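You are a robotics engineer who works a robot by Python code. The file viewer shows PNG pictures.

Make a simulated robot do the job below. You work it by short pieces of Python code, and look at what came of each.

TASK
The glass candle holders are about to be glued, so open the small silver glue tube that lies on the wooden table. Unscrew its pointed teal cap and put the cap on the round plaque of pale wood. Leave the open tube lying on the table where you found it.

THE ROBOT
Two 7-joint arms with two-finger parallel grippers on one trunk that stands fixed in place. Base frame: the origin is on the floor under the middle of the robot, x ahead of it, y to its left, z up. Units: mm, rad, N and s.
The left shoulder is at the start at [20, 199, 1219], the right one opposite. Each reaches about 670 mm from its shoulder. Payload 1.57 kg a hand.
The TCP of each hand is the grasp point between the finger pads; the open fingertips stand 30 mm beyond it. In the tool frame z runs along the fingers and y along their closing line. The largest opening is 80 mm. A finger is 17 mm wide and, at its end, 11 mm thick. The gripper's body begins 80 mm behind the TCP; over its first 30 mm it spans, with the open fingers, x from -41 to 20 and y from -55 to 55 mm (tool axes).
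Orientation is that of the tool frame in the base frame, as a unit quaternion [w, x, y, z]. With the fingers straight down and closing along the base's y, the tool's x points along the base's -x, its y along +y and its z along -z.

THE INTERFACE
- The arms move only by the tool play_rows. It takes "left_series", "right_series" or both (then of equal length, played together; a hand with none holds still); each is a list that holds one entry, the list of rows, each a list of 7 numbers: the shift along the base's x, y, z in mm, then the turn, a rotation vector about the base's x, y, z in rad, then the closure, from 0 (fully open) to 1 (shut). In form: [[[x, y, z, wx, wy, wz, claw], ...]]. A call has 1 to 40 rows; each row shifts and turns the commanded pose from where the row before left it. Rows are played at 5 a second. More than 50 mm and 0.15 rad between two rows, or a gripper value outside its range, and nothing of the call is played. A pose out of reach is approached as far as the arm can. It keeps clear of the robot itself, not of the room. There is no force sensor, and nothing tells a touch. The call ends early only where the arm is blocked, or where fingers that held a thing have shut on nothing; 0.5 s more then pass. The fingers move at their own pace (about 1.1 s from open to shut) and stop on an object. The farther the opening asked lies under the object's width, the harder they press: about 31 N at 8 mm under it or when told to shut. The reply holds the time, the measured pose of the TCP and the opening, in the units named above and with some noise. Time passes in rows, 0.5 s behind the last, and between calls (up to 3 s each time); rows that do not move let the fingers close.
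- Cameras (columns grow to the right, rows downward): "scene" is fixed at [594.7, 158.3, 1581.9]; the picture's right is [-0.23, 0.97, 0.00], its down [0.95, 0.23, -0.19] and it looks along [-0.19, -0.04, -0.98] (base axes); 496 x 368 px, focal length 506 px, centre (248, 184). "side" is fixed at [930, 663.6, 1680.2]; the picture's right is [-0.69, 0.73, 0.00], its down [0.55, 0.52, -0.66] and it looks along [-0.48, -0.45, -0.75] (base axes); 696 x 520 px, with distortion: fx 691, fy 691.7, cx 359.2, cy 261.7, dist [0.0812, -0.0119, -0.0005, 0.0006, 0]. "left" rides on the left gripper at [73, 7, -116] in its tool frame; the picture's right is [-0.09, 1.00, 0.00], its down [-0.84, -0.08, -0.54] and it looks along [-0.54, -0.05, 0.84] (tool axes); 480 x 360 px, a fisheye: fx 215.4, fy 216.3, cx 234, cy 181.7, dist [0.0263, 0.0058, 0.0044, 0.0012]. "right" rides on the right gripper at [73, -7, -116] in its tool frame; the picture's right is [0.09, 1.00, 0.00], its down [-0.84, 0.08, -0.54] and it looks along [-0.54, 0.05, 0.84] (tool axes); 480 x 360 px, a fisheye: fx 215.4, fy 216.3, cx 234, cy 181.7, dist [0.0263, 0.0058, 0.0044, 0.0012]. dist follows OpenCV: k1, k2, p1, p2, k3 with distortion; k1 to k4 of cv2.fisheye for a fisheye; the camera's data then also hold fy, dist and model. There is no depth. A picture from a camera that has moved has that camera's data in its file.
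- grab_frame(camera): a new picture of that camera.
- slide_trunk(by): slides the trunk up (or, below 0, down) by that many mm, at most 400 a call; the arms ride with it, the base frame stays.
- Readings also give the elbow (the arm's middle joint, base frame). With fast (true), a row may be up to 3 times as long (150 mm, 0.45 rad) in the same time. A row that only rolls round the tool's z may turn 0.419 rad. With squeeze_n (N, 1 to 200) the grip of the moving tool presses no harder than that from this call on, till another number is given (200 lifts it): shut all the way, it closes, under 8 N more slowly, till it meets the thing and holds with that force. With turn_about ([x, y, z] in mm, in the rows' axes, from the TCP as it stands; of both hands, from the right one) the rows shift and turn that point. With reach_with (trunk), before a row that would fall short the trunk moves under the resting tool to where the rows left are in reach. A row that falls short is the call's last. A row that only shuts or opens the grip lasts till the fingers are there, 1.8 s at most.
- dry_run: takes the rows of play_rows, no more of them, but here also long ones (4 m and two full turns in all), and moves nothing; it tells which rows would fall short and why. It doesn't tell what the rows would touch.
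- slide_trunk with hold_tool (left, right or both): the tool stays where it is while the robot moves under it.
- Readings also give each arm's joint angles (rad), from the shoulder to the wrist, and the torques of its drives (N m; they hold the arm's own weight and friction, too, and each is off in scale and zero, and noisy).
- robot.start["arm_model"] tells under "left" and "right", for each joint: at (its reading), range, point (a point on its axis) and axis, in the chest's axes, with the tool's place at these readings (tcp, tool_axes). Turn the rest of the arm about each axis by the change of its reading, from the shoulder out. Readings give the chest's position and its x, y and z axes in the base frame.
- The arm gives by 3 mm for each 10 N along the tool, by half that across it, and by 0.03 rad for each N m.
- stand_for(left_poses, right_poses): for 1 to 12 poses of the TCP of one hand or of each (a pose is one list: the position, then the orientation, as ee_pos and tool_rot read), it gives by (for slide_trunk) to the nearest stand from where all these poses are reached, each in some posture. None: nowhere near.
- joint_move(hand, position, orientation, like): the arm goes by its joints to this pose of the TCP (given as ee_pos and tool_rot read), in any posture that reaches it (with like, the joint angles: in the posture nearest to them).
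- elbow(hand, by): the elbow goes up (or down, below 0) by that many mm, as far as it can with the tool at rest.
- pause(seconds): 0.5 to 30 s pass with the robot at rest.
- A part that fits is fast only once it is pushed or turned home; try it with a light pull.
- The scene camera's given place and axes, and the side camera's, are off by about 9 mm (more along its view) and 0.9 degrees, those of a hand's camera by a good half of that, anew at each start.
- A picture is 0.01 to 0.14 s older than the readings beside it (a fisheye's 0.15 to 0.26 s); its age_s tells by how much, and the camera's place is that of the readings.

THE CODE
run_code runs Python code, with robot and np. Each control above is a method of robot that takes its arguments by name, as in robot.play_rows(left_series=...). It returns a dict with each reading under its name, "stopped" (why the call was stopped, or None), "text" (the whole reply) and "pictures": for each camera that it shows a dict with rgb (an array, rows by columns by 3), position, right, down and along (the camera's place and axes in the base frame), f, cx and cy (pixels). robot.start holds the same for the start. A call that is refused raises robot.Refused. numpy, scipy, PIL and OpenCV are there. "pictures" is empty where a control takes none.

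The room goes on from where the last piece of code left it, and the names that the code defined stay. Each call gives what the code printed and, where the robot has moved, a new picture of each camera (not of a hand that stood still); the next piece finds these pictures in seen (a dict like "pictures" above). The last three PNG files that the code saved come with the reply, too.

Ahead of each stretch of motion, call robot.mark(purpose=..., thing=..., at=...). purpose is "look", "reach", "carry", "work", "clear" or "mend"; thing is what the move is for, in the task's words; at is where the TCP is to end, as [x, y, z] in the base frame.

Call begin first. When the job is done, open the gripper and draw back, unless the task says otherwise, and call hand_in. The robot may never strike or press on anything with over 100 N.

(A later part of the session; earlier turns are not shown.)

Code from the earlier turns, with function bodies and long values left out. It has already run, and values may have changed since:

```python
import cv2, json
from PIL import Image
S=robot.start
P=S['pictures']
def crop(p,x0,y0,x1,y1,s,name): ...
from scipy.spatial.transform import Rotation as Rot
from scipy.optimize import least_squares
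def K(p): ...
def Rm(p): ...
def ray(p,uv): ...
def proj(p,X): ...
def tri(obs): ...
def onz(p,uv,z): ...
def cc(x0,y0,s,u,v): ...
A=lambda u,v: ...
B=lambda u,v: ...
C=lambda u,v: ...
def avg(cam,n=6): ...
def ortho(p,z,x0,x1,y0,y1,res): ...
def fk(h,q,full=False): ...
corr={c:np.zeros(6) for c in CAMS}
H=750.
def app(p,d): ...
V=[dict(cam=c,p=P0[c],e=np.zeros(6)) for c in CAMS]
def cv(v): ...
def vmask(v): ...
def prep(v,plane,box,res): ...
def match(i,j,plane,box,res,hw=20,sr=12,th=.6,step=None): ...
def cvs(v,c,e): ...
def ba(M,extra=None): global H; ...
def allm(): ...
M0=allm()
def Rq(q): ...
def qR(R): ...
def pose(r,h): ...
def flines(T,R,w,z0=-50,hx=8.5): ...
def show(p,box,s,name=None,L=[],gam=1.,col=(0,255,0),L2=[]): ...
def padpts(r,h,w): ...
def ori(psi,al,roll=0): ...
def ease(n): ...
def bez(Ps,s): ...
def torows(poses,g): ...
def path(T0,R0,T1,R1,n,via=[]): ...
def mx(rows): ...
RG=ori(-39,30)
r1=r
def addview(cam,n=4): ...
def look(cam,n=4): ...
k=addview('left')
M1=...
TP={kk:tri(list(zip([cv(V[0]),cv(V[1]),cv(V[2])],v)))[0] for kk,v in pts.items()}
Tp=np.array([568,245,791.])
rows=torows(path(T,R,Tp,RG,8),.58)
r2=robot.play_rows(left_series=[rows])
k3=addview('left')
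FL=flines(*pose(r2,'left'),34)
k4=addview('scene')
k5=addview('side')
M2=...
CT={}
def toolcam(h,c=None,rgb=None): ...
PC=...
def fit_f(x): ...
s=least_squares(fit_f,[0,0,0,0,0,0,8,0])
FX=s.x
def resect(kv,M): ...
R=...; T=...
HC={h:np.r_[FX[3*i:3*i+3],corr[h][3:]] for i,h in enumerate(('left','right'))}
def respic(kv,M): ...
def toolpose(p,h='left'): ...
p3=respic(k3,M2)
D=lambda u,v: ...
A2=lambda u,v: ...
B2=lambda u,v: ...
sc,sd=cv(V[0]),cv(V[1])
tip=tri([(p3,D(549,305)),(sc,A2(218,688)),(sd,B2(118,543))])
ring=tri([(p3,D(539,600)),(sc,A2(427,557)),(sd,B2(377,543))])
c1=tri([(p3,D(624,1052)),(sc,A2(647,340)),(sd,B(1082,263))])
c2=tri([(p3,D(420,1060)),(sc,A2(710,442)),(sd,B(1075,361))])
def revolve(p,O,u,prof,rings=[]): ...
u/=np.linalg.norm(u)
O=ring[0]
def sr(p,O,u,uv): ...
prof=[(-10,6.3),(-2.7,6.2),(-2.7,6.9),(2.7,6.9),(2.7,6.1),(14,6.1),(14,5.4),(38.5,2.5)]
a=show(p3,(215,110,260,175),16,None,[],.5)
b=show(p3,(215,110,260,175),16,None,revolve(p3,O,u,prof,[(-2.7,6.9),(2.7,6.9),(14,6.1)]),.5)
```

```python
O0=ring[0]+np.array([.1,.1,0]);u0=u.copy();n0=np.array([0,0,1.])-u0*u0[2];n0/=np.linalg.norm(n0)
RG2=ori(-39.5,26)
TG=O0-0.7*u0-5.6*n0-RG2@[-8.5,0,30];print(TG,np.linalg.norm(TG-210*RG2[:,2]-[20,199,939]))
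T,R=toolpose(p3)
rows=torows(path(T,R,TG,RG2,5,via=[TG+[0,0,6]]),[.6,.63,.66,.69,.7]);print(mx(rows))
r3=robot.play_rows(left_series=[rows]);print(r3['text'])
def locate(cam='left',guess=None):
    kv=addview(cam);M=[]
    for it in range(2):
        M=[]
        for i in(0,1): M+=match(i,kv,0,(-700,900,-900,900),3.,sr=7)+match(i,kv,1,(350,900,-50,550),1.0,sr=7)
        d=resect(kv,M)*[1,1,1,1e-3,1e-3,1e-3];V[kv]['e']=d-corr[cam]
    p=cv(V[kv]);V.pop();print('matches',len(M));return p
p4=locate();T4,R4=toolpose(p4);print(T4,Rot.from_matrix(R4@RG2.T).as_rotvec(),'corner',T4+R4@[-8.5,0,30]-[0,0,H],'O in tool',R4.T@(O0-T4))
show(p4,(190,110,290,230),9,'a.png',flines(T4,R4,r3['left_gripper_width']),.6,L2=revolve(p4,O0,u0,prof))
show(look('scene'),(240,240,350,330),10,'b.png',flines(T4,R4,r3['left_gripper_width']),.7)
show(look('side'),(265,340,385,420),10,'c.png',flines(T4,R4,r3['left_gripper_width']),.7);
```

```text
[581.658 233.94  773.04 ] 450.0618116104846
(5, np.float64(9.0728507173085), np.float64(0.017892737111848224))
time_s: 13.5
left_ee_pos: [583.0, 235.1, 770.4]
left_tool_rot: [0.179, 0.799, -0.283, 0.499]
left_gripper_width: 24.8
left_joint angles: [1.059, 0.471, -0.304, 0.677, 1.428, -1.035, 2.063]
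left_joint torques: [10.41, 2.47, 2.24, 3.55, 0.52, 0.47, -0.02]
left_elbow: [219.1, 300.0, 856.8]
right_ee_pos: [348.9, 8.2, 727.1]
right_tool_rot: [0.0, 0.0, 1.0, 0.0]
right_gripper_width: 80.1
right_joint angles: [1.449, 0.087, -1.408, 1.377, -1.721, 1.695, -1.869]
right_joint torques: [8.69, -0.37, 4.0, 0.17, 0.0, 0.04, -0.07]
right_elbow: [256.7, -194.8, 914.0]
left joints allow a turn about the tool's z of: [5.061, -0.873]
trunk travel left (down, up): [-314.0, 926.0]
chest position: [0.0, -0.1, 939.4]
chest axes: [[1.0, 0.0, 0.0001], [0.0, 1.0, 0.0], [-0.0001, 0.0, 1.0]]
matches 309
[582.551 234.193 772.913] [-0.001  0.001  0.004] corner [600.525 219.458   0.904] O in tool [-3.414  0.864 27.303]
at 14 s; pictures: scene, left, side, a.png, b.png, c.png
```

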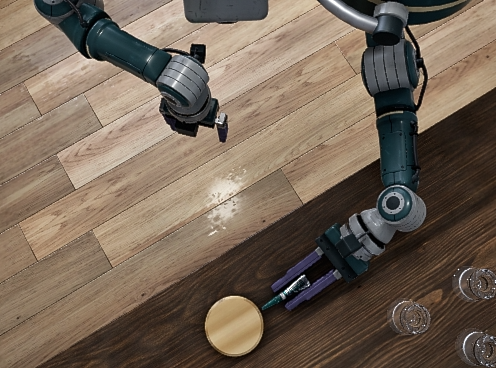

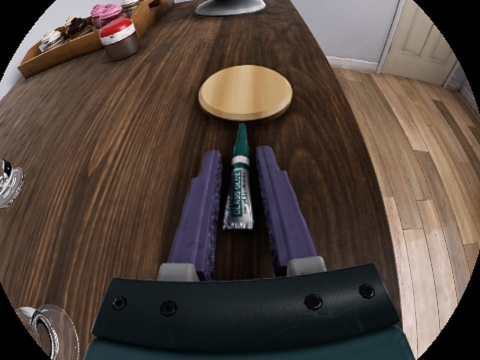

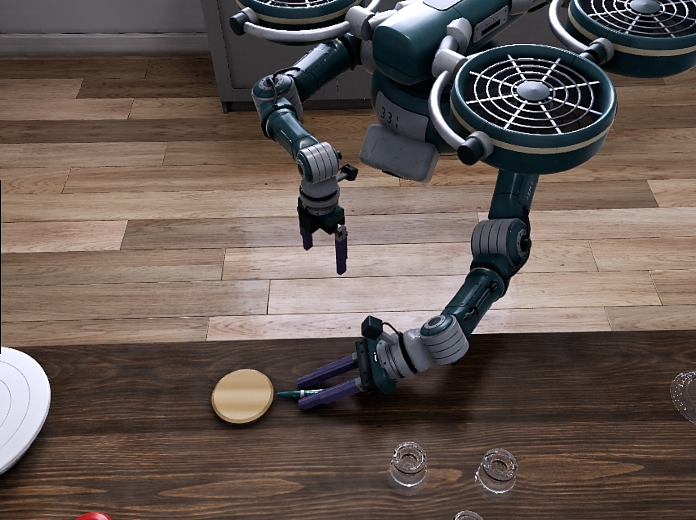

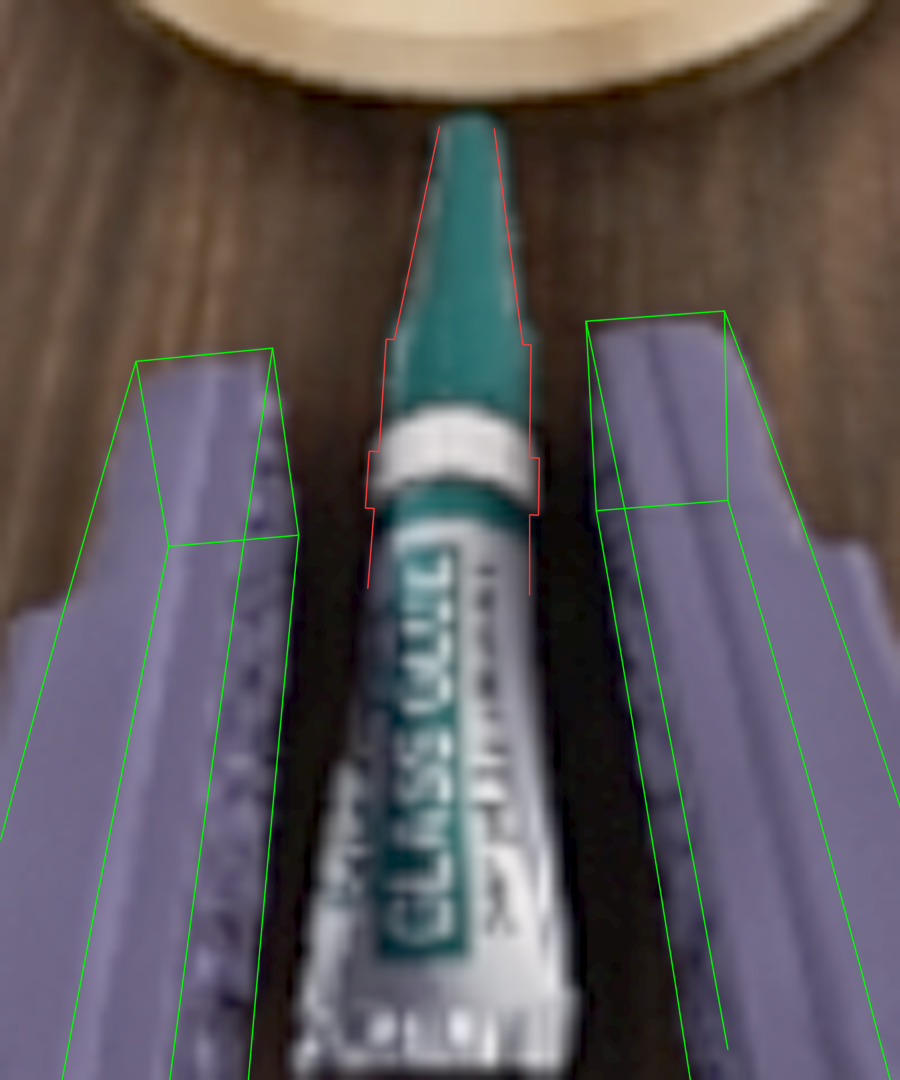

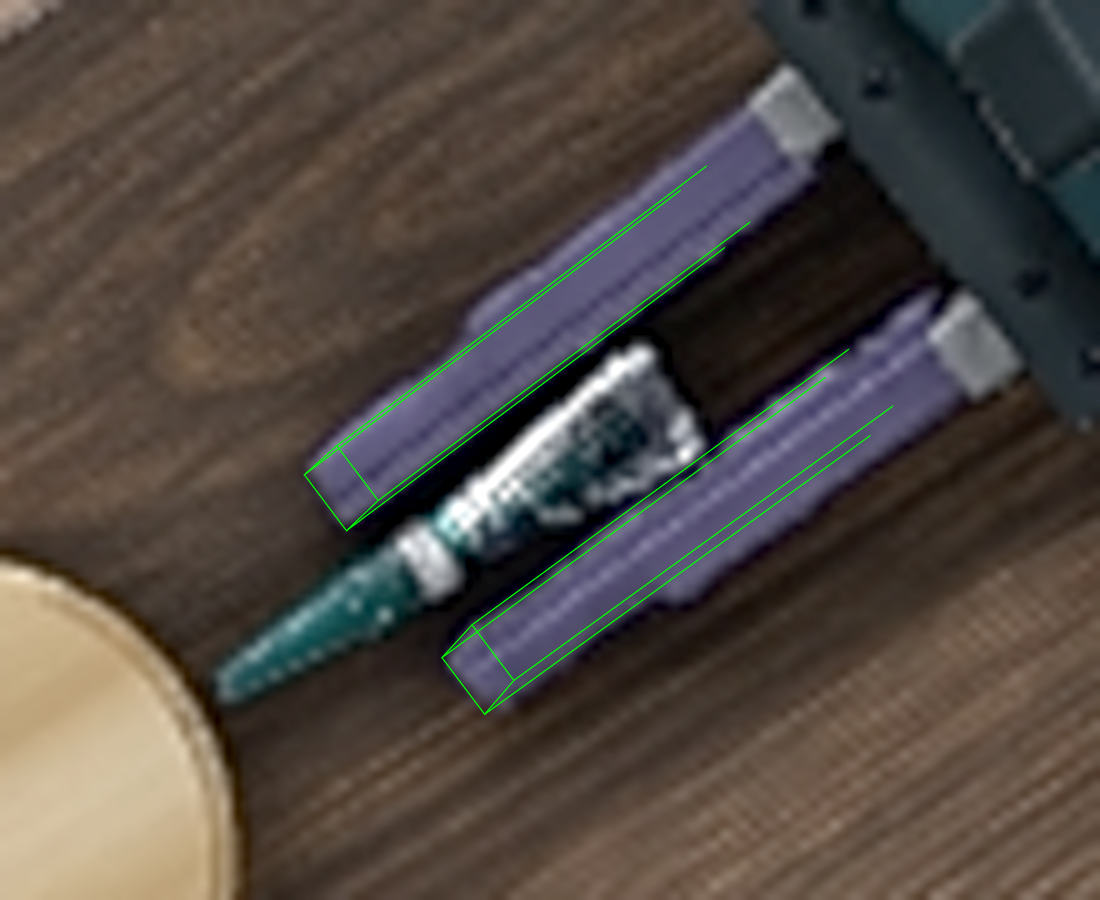

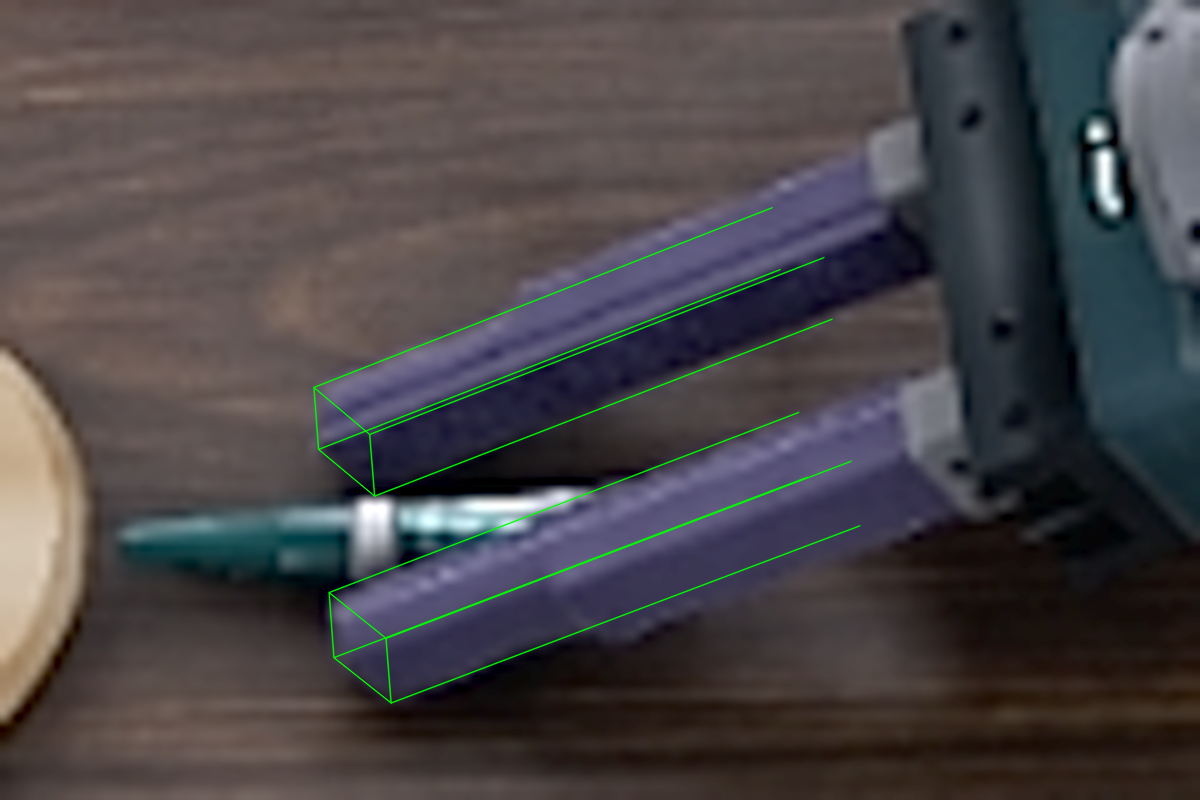

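```python
r4=robot.play_rows(left_series=[[[-.6,-.4,0,0,0,0,1],[0,0,0,0,0,0,1]]],squeeze_n=16);print(r4['text'])
p5=locate();T5,R5=toolpose(p5);print(T5)
show(p5,(190,110,290,240),9,'a.png',[],.6,L2=revolve(p5,O0,u0,prof))
sc5=look('scene');sd5=look('side')
show(sc5,(240,240,350,330),10,'b.png',[],.7)
show(sd5,(265,340,385,420),10,'c.png',[],.7);
```

```text
time_s: 14.9
left_ee_pos: [582.5, 234.8, 770.8]
left_tool_rot: [0.178, 0.799, -0.283, 0.499]
left_gripper_width: 11.9
left_joint angles: [1.051, 0.475, -0.304, 0.693, 1.426, -1.035, 2.073]
left_joint torques: [10.6, 2.53, 2.23, 3.38, 0.6, 0.48, -0.08]
left_elbow: [218.3, 300.7, 852.3]
right_ee_pos: [348.7, 8.2, 727.0]
right_tool_rot: [0.0, 0.0, 1.0, 0.0]
right_gripper_width: 80.1
right_joint angles: [1.449, 0.087, -1.408, 1.377, -1.721, 1.695, -1.869]
right_joint torques: [8.84, -0.44, 3.96, 0.26, -0.04, 0.04, -0.05]
right_elbow: [256.7, -194.8, 914.0]
left joints allow a turn about the tool's z of: [5.061, -0.873]
trunk travel left (down, up): [-314.0, 926.0]
chest position: [-0.1, -0.1, 939.4]
chest axes: [[1.0, 0.0, 0.0], [0.0, 1.0, 0.0], [0.0, 0.0, 1.0]]
matches 317
[581.733 233.931 773.247]
at 15 s; pictures: scene, left, side, a.png, b.png, c.png
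```

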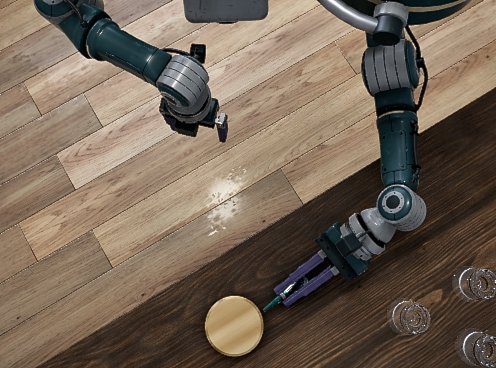

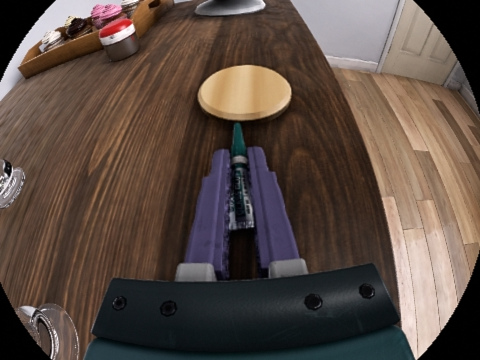

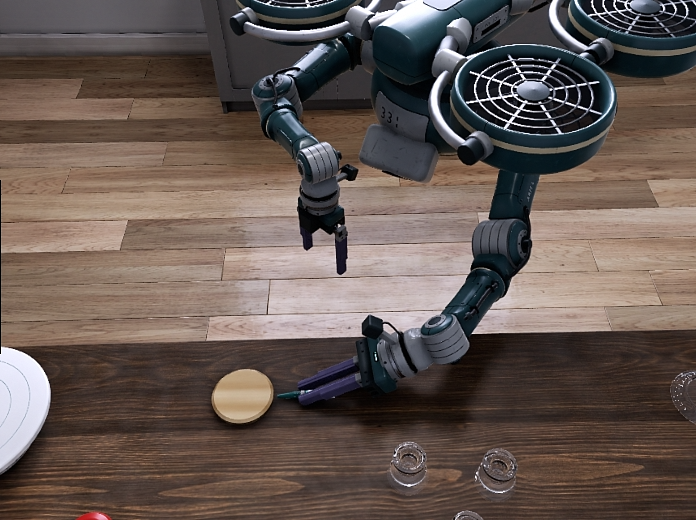

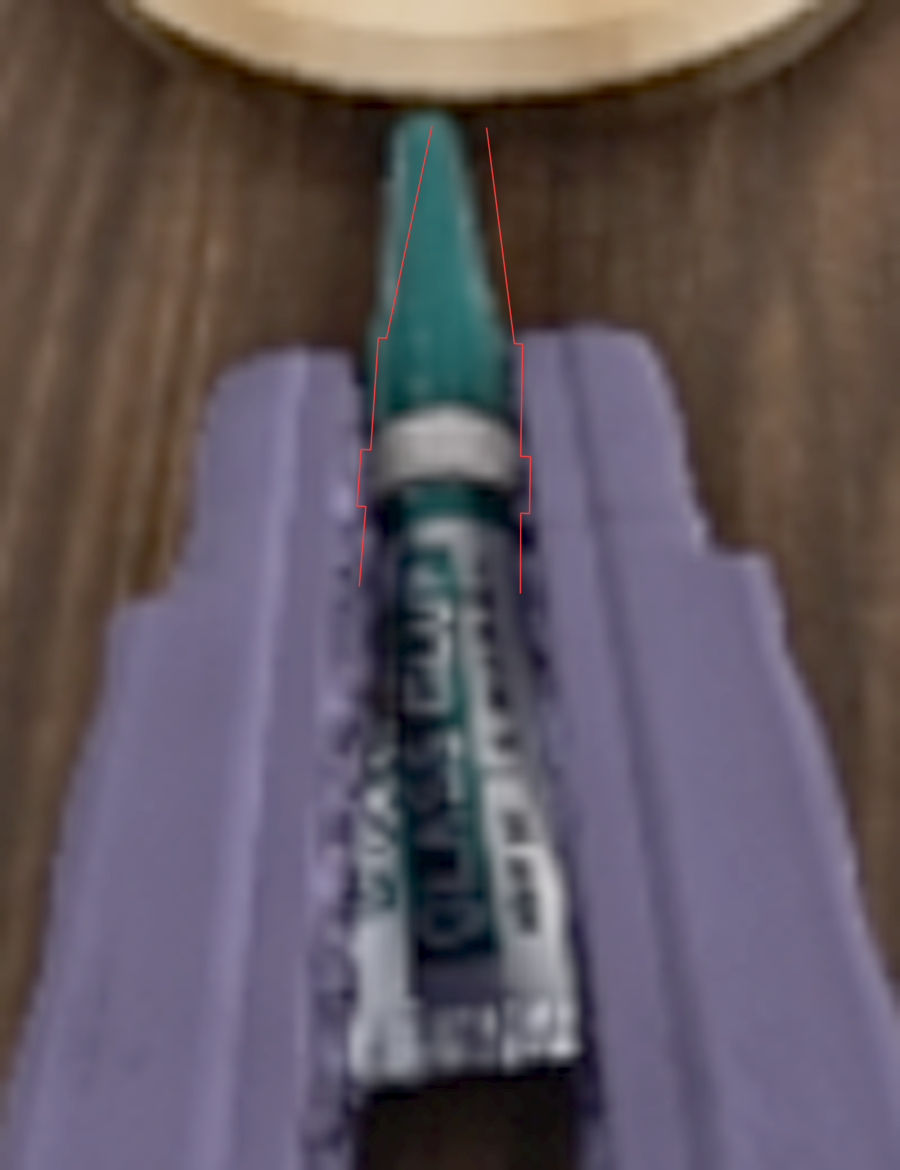

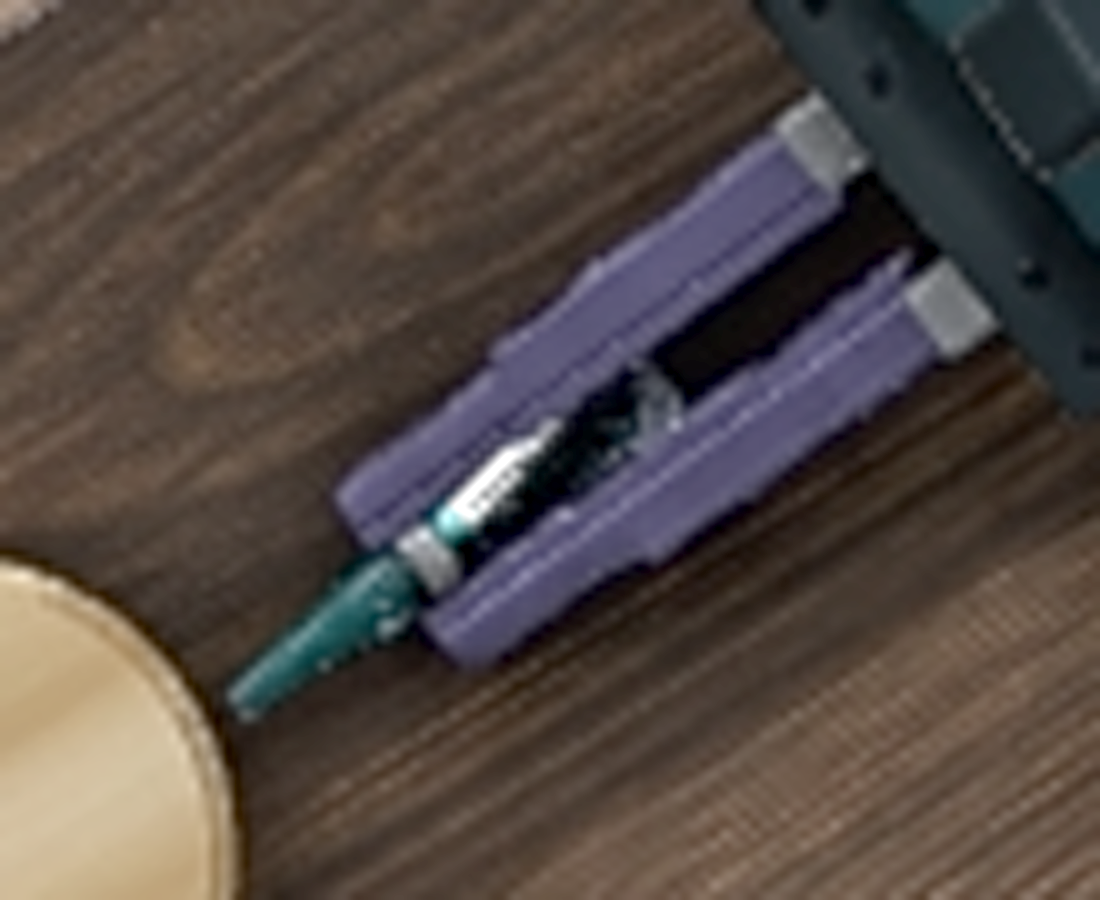

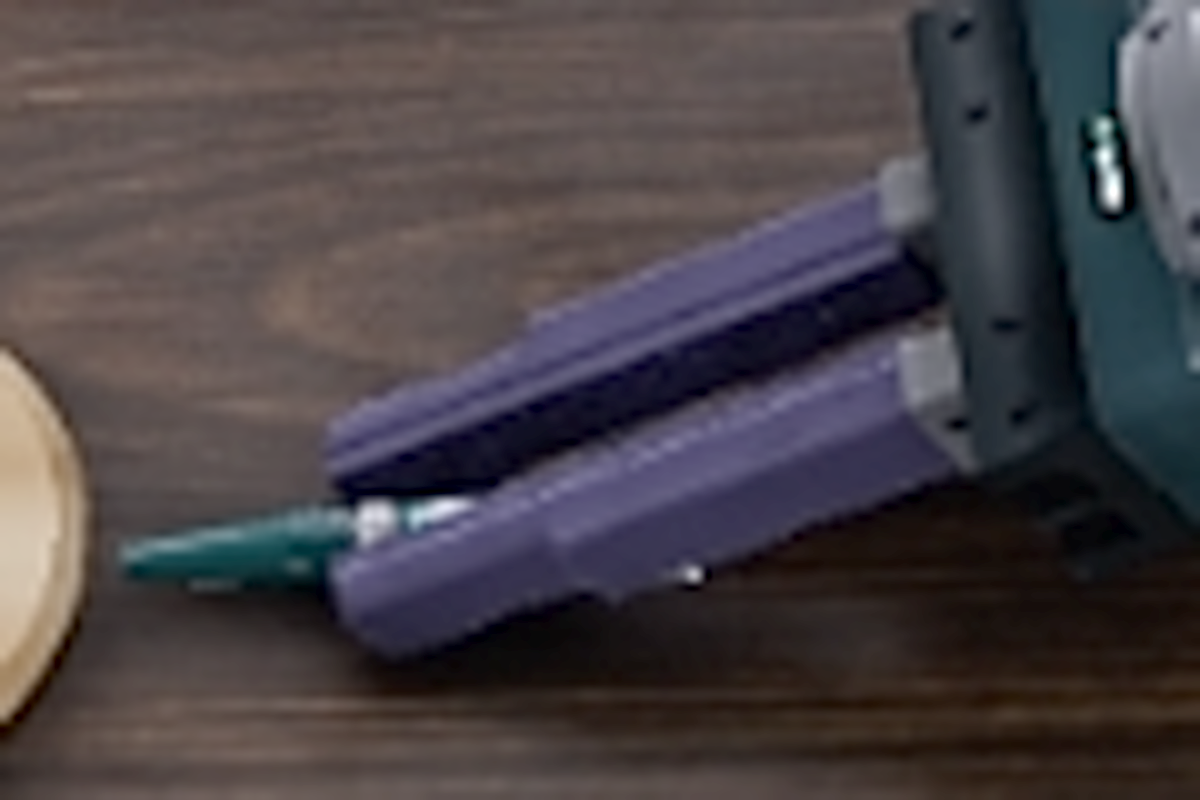

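```python
def follow(h,q,poses,chest):
    q=np.array(q,float);out=[]
    for T,R in poses:
        for it in range(8):
            t,Rr=fk(h,q);e=np.r_[(T-chest-t)/300,Rot.from_matrix(R@Rr.T).as_rotvec()]
            J=np.zeros((6,7))
            for i in range(7):
                d=q.copy();d[i]+=1e-4;t2,R2=fk(h,d);J[:,i]=np.r_[(t2-t)/300,Rot.from_matrix(R2@Rr.T).as_rotvec()]/1e-4
            q=q+np.linalg.pinv(J,1e-3)@e
        out.append(q.copy())
    return np.array(out)
chest=np.array(r4['chest position'])
# tube in the left tool frame
OL=R5.T@(O0-T5);OL[1]=0;uL=R5.T@u0;uL[1]=0;uL/=np.linalg.norm(uL);print(OL,uL,np.degrees(np.arctan2(uL[0],uL[2])))
OW=np.array([400,70,850.]);RLW=ori(-88,29.7);TLW=OW-RLW@OL;uW=RLW@uL;print(TLW,uW)
N=30
pl=path(T5,R5,TLW,RLW,N,via=[T5+[-25,15,75]])
ql=follow('left',r4['left_joint angles'],pl,chest);print(ql[::5],fk('left',ql[-1],1)[2][3]+chest)
Tr,Rr=np.array([349,8.4,728.5]),pose(r4,'right')[1]
def rpath(T0,R0,T1,z1,roll,n,via=[]):
    ax=np.cross(R0[:,2],z1);an=np.arctan2(np.linalg.norm(ax),R0[:,2]@z1);ax/=np.linalg.norm(ax)+1e-12
    return [(bez([T0,*via,T1],s),Rot.from_rotvec(ax*an*s).as_matrix()@R0@Rot.from_rotvec([0,0,roll*s]).as_matrix()) for s in ease(n)]
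TRW=OW+uW*(30+48)
for roll in(0,3.,4.):
    pr=rpath(Tr,Rr,TRW,-uW,roll,N,via=[TRW+uW*70])
    qr=follow('right',r4['right_joint angles'],pr,chest);print(roll,qr[::6],fk('right',qr[-1],1)[2][3]+chest,pr[-1][1][:,0],mx(torows(pr,0)))
```

```text
[-3.494  0.    27.871] [0.495 0.    0.869] 29.683109230550656
[399.216  92.465 866.844] [ 0.035 -0.999 -0.   ]
[[ 1.048  0.478 -0.307  0.71   1.423 -1.037  2.085]
 [ 1.123  0.476 -0.305  0.61   1.452 -1.12   1.998]
 [ 1.301  0.464 -0.322  0.387  1.483 -1.325  1.822]
 [ 1.257  0.501 -0.322  0.601  1.521 -1.511  1.896]
 [ 1.135  0.527 -0.302  0.965  1.6   -1.639  2.063]
 [ 1.026  0.511 -0.297  1.309  1.681 -1.695  2.244]
 [ 0.993  0.492 -0.306  1.43   1.705 -1.699  2.315]] [213.246 304.914 843.156]
0 [[ 1.45   0.085 -1.407  1.374 -1.72   1.696 -1.872]
 [ 1.44   0.251 -1.3    1.473 -1.656  1.64  -1.944]
 [ 1.341  0.506 -1.057  1.504 -1.452  1.494 -2.186]
 [ 1.164  0.587 -0.847  1.419 -1.212  1.356 -2.442]
 [ 0.946  0.514 -0.676  1.326 -0.993  1.244 -2.7  ]
 [ 0.857  0.437 -0.616  1.277 -0.914  1.216 -2.819]] [ 202.571 -286.667  809.598] [-0.999 -0.035  0.035] (30, np.float64(11.228921180088685), np.float64(0.06972297897929362))
3.0 [[ 1.45   0.085 -1.407  1.374 -1.72   1.696 -1.872]
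 [ 1.432  0.249 -1.288  1.473 -1.665  1.649 -1.625]
 [ 1.33   0.5   -1.039  1.504 -1.463  1.506 -1.084]
 [ 1.18   0.598 -0.877  1.419 -1.19   1.339 -0.55 ]
 [ 1.003  0.567 -0.802  1.326 -0.882  1.182 -0.068]
 [ 0.929  0.513 -0.791  1.277 -0.748  1.137  0.103]] [ 205.221 -300.224  824.021] [0.994 0.035 0.106] (30, np.float64(11.228921180088685), np.float64(0.15026420124011172))
4.0 [[ 1.45   0.085 -1.407  1.374 -1.72   1.696 -1.872]
 [ 1.429  0.248 -1.284  1.473 -1.668  1.652 -1.519]
 [ 1.326  0.498 -1.032  1.504 -1.468  1.511 -0.716]
 [ 1.184  0.601 -0.885  1.419 -1.185  1.335  0.082]
 [ 1.023  0.583 -0.846  1.326 -0.844  1.162  0.807]
 [ 0.958  0.536 -0.853  1.277 -0.689  1.113  1.072]] [ 206.258 -304.25   829.42 ] [ 0.626  0.022 -0.779] (30, np.float64(11.228921180088685), np.float64(0.19068304119132595))
at 15 s; pictures: none, as the robot has not moved
```

```python
N=32
rv=Rot.from_matrix(RLW@R5.T).as_rotvec()
pl=[(bez([T5,T5+[-30,15,80],TLW],s),Rot.from_rotvec(rv*s**1.4).as_matrix()@R5) for s in ease(N)]
pr=rpath(Tr,Rr,TRW,-uW,3.14,N,via=[(Tr+TRW)/2+uW*25])
ql=follow('left',r4['left_joint angles'],pl,chest);qr=follow('right',r4['right_joint angles'],pr,chest);print(ql.min(0),ql.max(0),qr.min(0),qr.max(0))
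rl=torows(pl,1);rr_=torows(pr,np.linspace(.02,.65,N));print(mx(rl),mx(rr_))
d=robot.dry_run(left_series=[rl],right_series=[rr_]);print(d['text'])
if d['text'].startswith('every row'):
    robot.mark(purpose='carry',thing='glue tube',at=[float(v) for v in TLW.round()])
    r5=robot.play_rows(left_series=[rl],right_series=[rr_]);print(r5['text'])
    cmdL=pl[-1];cmdR=pr[-1]
```

```text
[ 1.004  0.478 -0.349  0.71   1.422 -1.666  2.085] [ 1.091  0.585 -0.307  1.43   1.74  -1.037  2.31 ] [ 0.916  0.085 -1.407  1.277 -1.72   1.15  -1.872] [ 1.45   0.577 -0.76   1.579 -0.777  1.696  0.257]
(32, np.float64(15.118715263978878), np.float64(0.045795750615361584)) (32, np.float64(5.895950907159487), np.float64(0.14627555055501992))
every row is in reach
time_s: 17.7
left_ee_pos: [553.5, 229.6, 811.8]
left_tool_rot: [0.214, 0.778, -0.343, 0.48]
left_gripper_width: 0.2
left_joint angles: [1.087, 0.543, -0.298, 0.808, 1.471, -1.243, 2.107]
left_joint torques: [10.86, 1.82, 2.71, 2.72, 0.65, 0.47, -0.12]
left_elbow: [216.5, 316.8, 865.7]
right_ee_pos: [366.1, -8.2, 763.3]
right_tool_rot: [-0.106, 0.427, 0.876, 0.199]
right_gripper_width: 62.1
right_joint angles: [1.311, 0.412, -1.145, 1.573, -1.593, 1.484, -1.14]
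right_joint torques: [8.37, 0.48, 4.31, 1.02, 0.23, -0.3, -0.01]
right_elbow: [242.3, -271.6, 891.8]
left joints allow a turn about the tool's z of: [5.061, -0.873]
right joints allow a turn about the tool's z of: [4.189, -1.745]
trunk travel left (down, up): [-315.0, 925.0]
chest position: [-0.1, -0.1, 939.4]
chest axes: [[1.0, 0.0, 0.0], [0.0, 1.0, 0.0001], [0.0, -0.0001, 1.0]]
stopped in row 12 (left hand): the held thing left the tool; the commanded pose is now the measured one
at 18 s; pictures: scene, right, left, side
```

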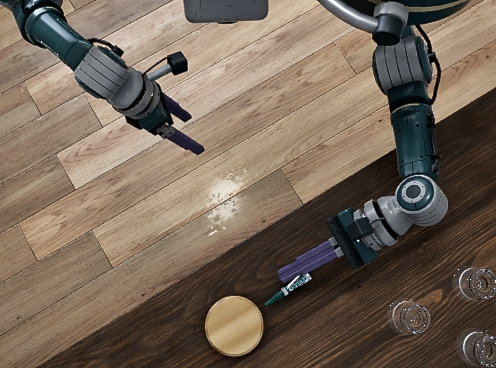

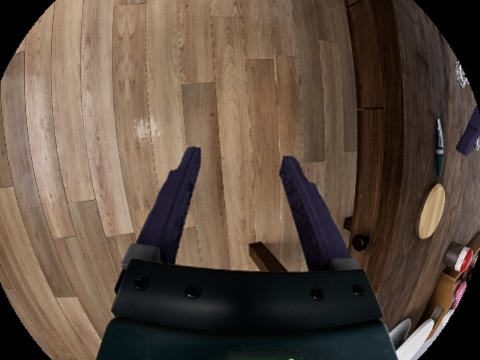

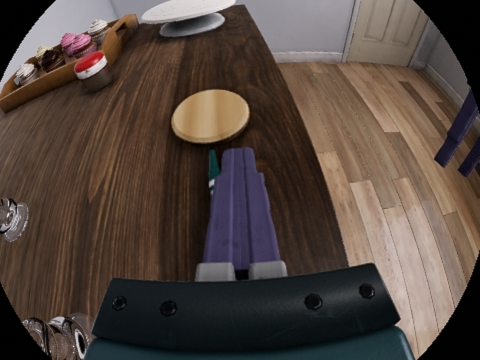

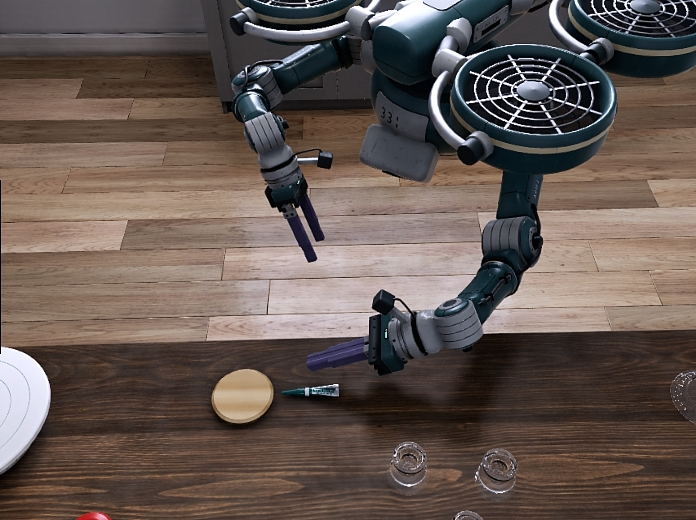

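```python
p6=locate();T6,R6=toolpose(p6);print(T6)
sc6=look('scene');sd6=look('side');pr6=look('right')
a=show(sc6,(250,255,330,320),12,None,[],.7,L2=revolve(sc6,O0,u0,prof));b=show(sd6,(270,375,350,410),12,None,[],.7,L2=revolve(sd6,O0,u0,prof))
Image.fromarray(np.vstack([a,b])).save('a.png')
show(p6,(190,130,290,290),7,'b.png',[],.6)
show(pr6,(400,95,480,195),10,'c.png',[],.6)
for i in range(13): print(i,pl[i][0]+pl[i][1]@OL-(T5+R5@OL),np.degrees(np.arctan2(*(pl[i][1]@uL)[[1,0]])))
```

```text
matches 396
[553.864 227.909 813.876]
0 [0. 0. 0.] -39.252669192465746
1 [-0.16   0.073  0.416] -39.26443511107424
2 [-0.66   0.269  1.657] -39.33461146720396
3 [-1.542  0.533  3.706] -39.507680289532736
4 [-2.867  0.783  6.535] -39.82333181600158
5 [-4.715  0.911 10.104] -40.31856510992263
6 [-7.187  0.783 14.364] -41.0285109620872
7 [-10.404   0.238  19.255] -41.98687507750398
8 [-14.51   -0.911  24.705] -43.22621302664076
9 [-19.35   -2.742  30.291] -44.6828799567105
10 [-24.663  -5.189  35.641] -46.26129733310019
11 [-30.446  -8.246  40.758] -47.94867029684101
12 [-36.699 -11.907  45.641] -49.735252619589176
at 18 s; pictures: a.png, b.png, c.png
```

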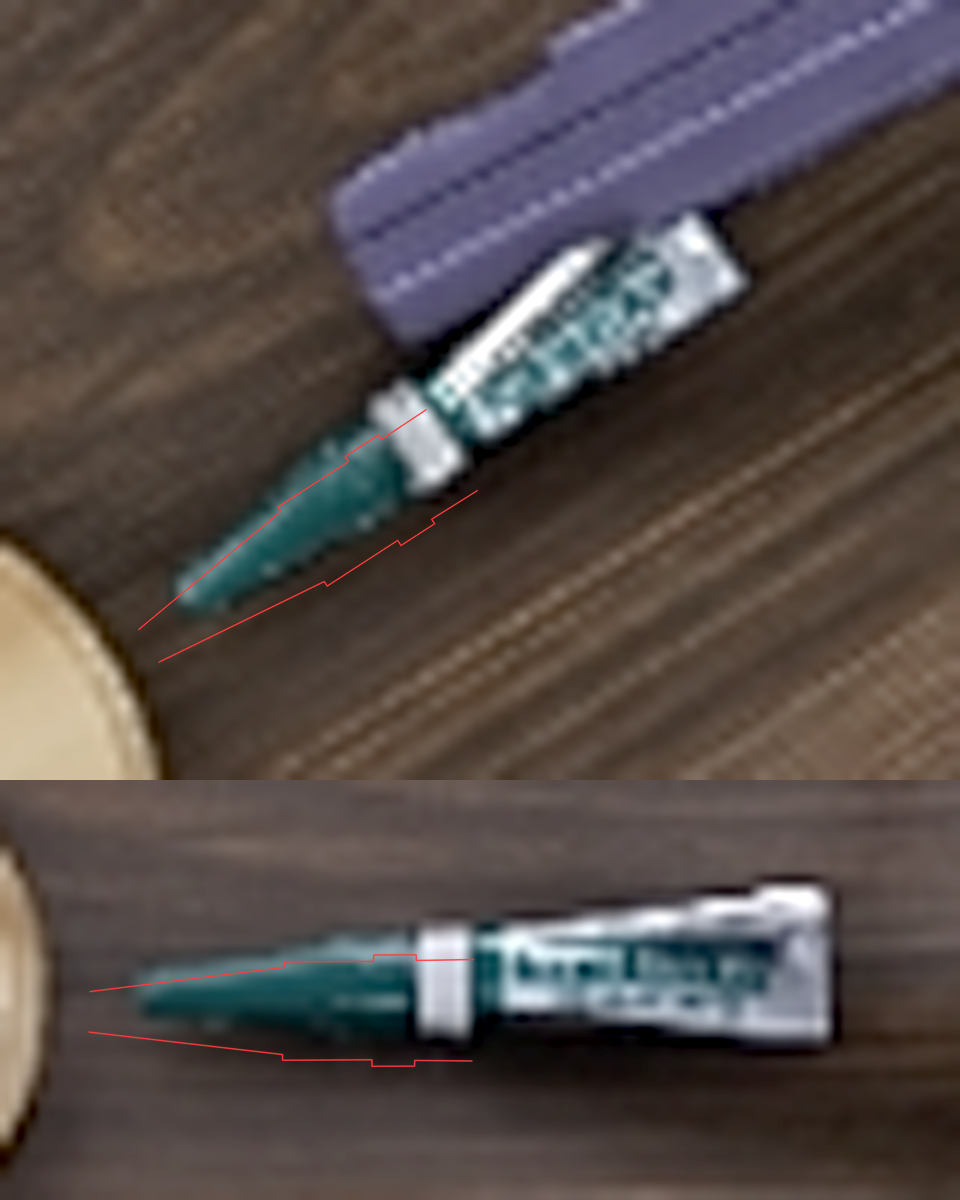

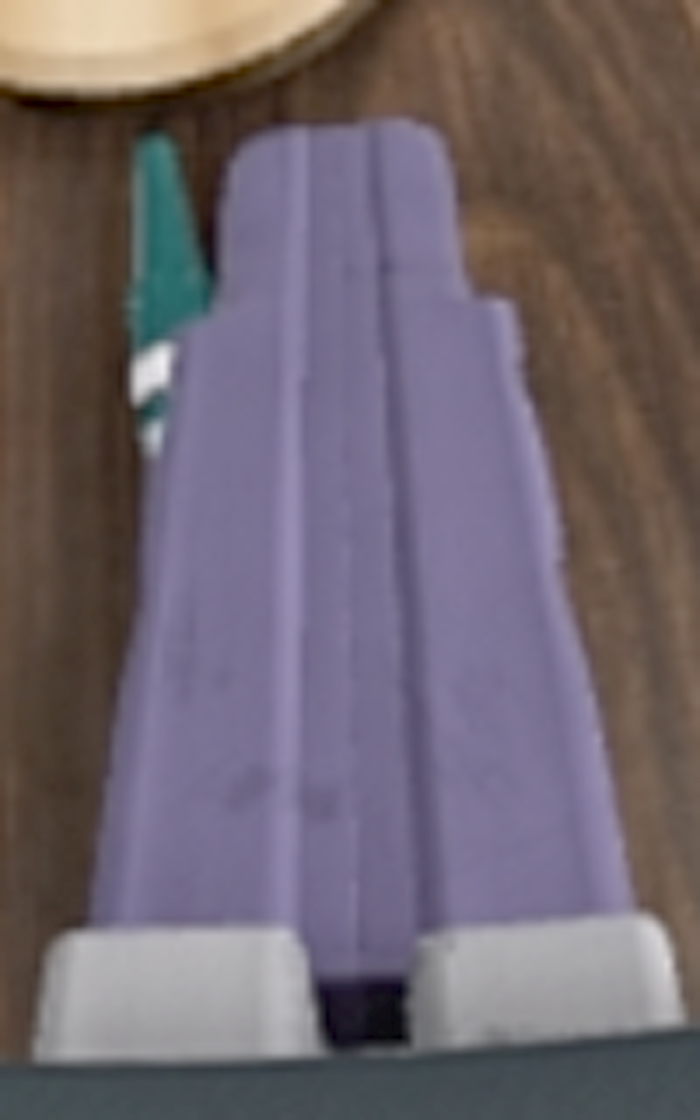

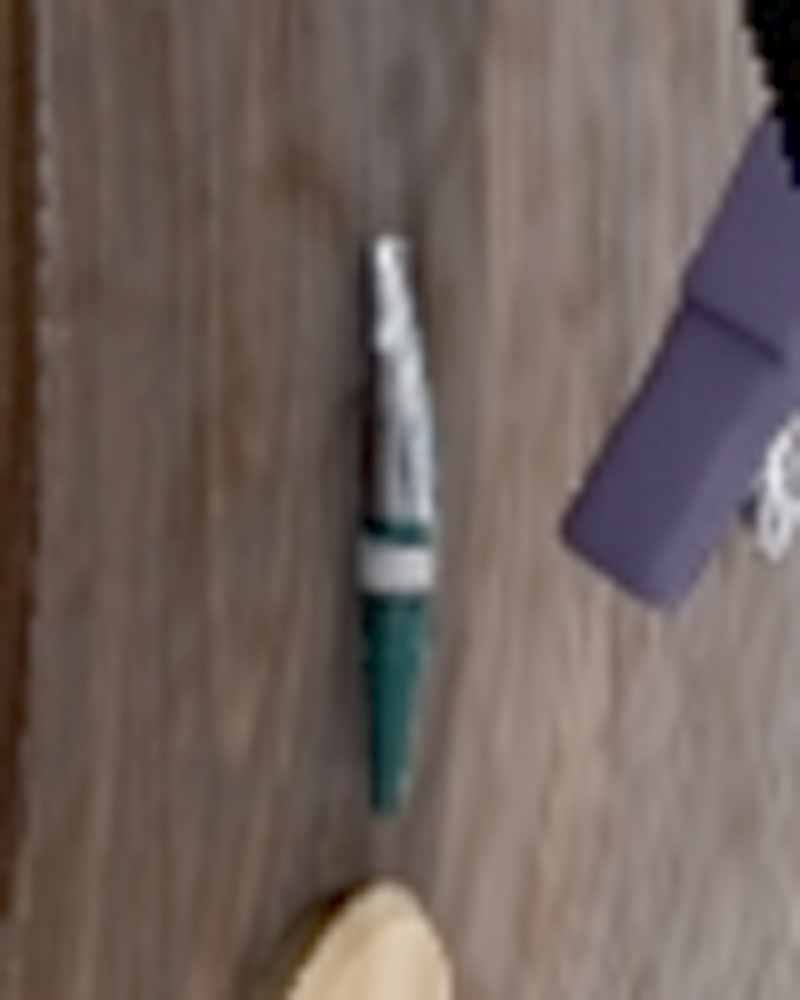

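```python
def rect(rgb,w,h='left',x=8.):
    tc=toolcam(h,HC[h]);out=[]
    for s in(-1,1):
        ys=np.arange(-16,5,.1) if s<0 else np.arange(-5,16,.1)
        Z,Y=np.meshgrid(np.arange(36,-75,-.16),ys+s*w/2,indexing='ij')
        uv=proj(tc,np.c_[np.full(Z.size,x),Y.ravel(),Z.ravel()]).reshape(*Z.shape,2).astype(np.float32)
        im=cv2.remap(rgb,uv[...,0],uv[...,1],cv2.INTER_CUBIC);im=np.clip(im*1.9,0,255).astype(np.uint8)
        im[::6,160 if s<0 else 50]=[0,255,0];out.append(im)
    return out
ims=[rect(p['rgb'],w) for p,w in((p3,34),(p4,24.8),(p5,11.9),(p6,.2))]
Image.fromarray(np.vstack([np.hstack([i[0] for i in ims]),np.hstack([i[1] for i in ims])])).save('a.png')
a=show(p4,(215,115,270,240),10,None,[],.45);b=show(p5,(215,115,270,240),10,None,[],.45)
Image.fromarray(np.hstack([a,b])).save('b.png')
```

```text
at 18 s; pictures: a.png, b.png
```

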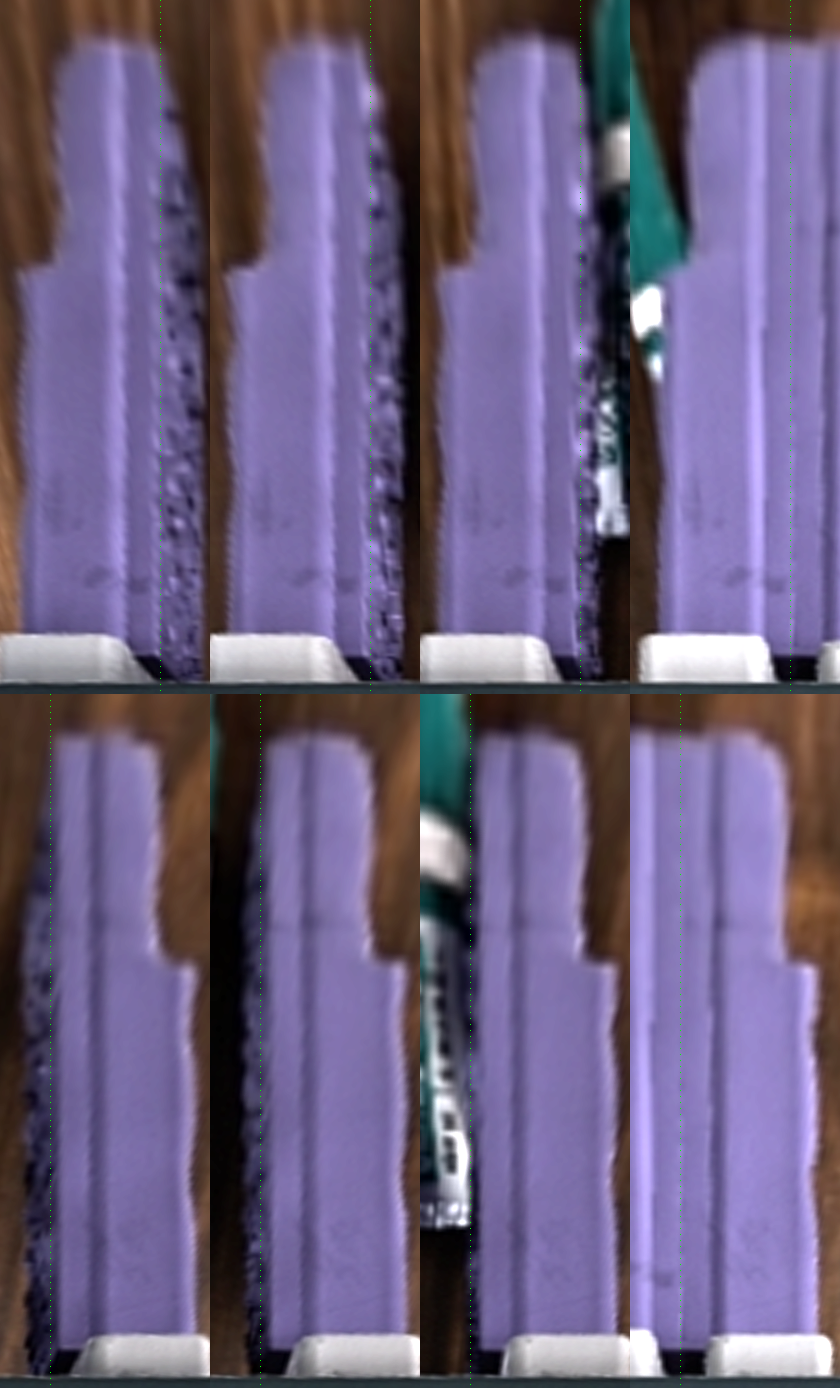

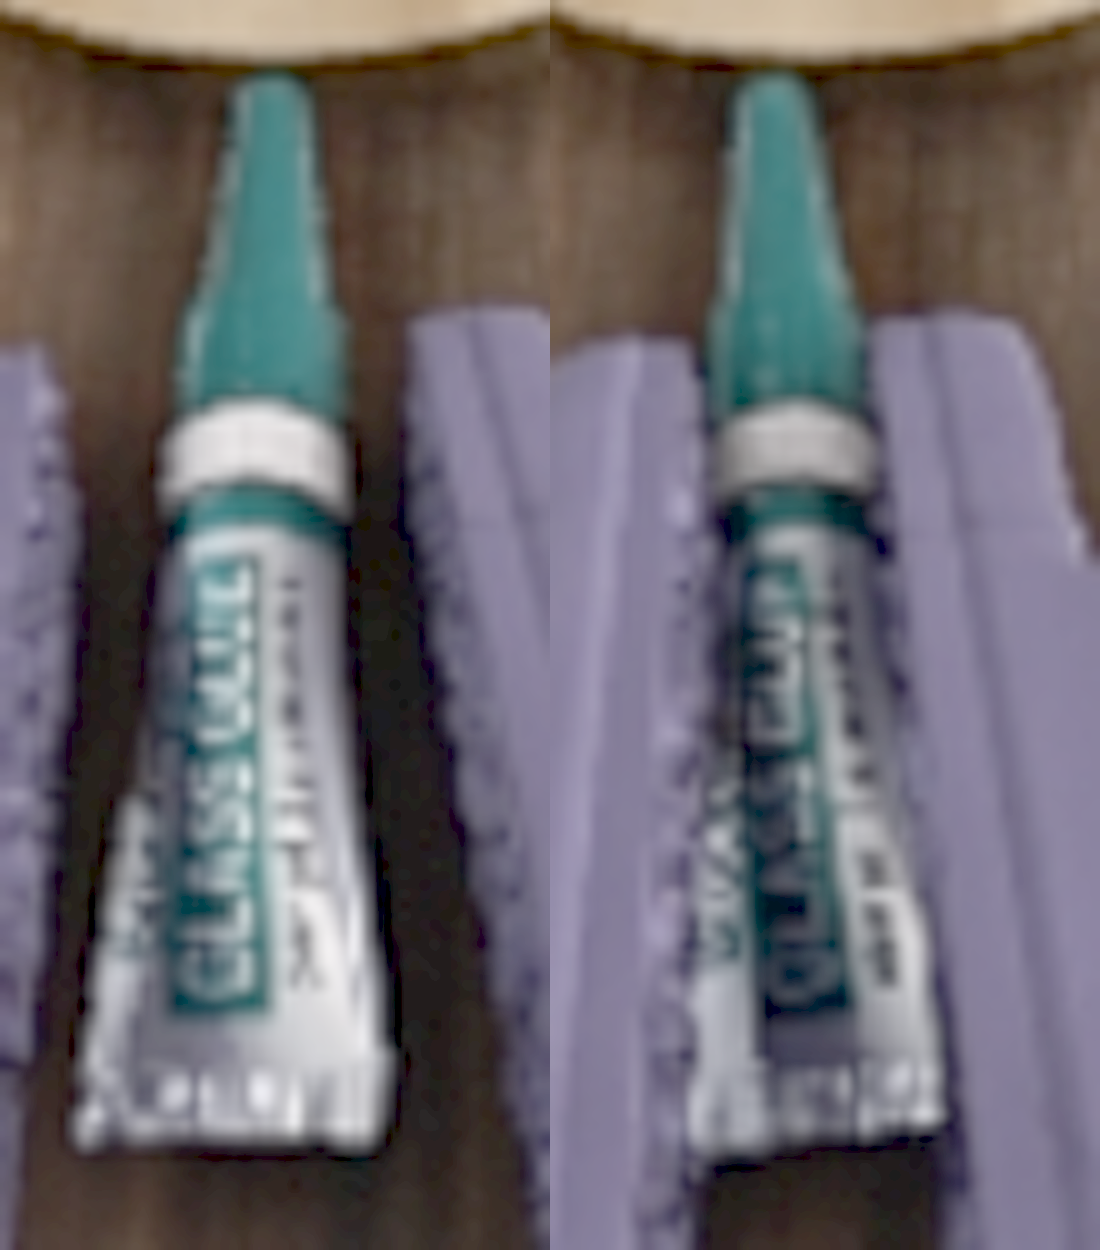

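```python
A3=lambda u,v:cc(250,255,12,u,v);B3=lambda u,v:cc(270,375,12,u,v-780)
tip=tri([(sc6,A3(182,600)),(sd6,B3(136,990)),(p6,cc(190,130,7,153,130))]);ring=tri([(sc6,A3(418,437)),(sd6,B3(445,982))]);print(tip,ring)
O1=np.r_[ring[0][:2],O0[2]];yaw=np.arctan2(*(tip[0]-ring[0])[[1,0]]);print(np.degrees(yaw))
u1=np.array([np.cos(yaw),np.sin(yaw),.064]);u1/=np.linalg.norm(u1);n1=np.array([0,0,1.])-u1*u1[2];n1/=np.linalg.norm(n1)
RG3=ori(-41,25)
TG3=O1+1.5*u1-6.3*n1-RG3@[-8.5,0,30];print(TG3,np.linalg.norm(TG3-210*RG3[:,2]-[20,199,939]),(TG3+RG3@[-8.5,0,30])[2]-H)
robot.mark(purpose='mend',thing='glue tube',at=[float(v) for v in TG3.round()])
rows=torows(path(T6,R6,TG3,RG3,9,via=[TG3+[-2,2,20]]),.7);print(mx(rows))
r6=robot.play_rows(left_series=[rows]);print(r6['text'])
p7=locate();T7,R7=toolpose(p7);print(T7,Rot.from_matrix(R7@RG3.T).as_rotvec(),'corner',T7+R7@[-8.5,0,30]-[0,0,H],'O in tool',R7.T@(O1-T7))
FL=flines(T7,R7,r6['left_gripper_width'])
show(p7,(190,110,290,240),8,'a.png',FL,.6,L2=revolve(p7,O1,u1,prof))
pr7=look('right');show(pr7,(400,95,480,195),10,'b.png',[],.6)
show(look('side'),(265,340,385,420),10,'c.png',FL,.7);
```

```text
(array([620.945, 194.533, 762.24 ]), [0.8, 0.7, 0.6]) (array([592.38 , 220.888, 758.021]), [0.3, 0.3])
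-42.69558743305495
[575.967 235.081 772.073] 449.4760651545368 0.4675248940284291
(9, np.float64(8.217469762562823), np.float64(0.01843158584481928))
time_s: 19.8
left_ee_pos: [577.2, 237.3, 770.5]
left_tool_rot: [0.189, 0.791, -0.295, 0.501]
left_gripper_width: 24.1
left_joint angles: [1.052, 0.476, -0.272, 0.661, 1.45, -1.072, 2.005]
left_joint torques: [10.11, 2.25, 1.71, 3.2, 0.39, 0.57, -0.05]
left_elbow: [220.3, 303.2, 854.6]
right_ee_pos: [365.9, -8.2, 763.3]
right_tool_rot: [-0.106, 0.427, 0.876, 0.199]
right_gripper_width: 62.1
right_joint angles: [1.311, 0.414, -1.145, 1.573, -1.593, 1.484, -1.14]
right_joint torques: [8.69, -0.07, 4.17, 0.7, 0.16, -0.32, -0.04]
right_elbow: [242.3, -271.6, 891.8]
left joints allow a turn about the tool's z of: [4.887, -0.873]
trunk travel left (down, up): [-315.0, 925.0]
chest position: [-0.2, 0.0, 939.4]
chest axes: [[1.0, 0.0, -0.0001], [0.0, 1.0, 0.0001], [0.0001, -0.0001, 1.0]]
matches 309
[576.116 235.468 772.988] [ 0.003  0.003 -0.008] corner [593.736 219.91    1.278] O in tool [-4.343  0.162 26.199]
at 20 s; pictures: scene, left, side, a.png, b.png, c.png
```

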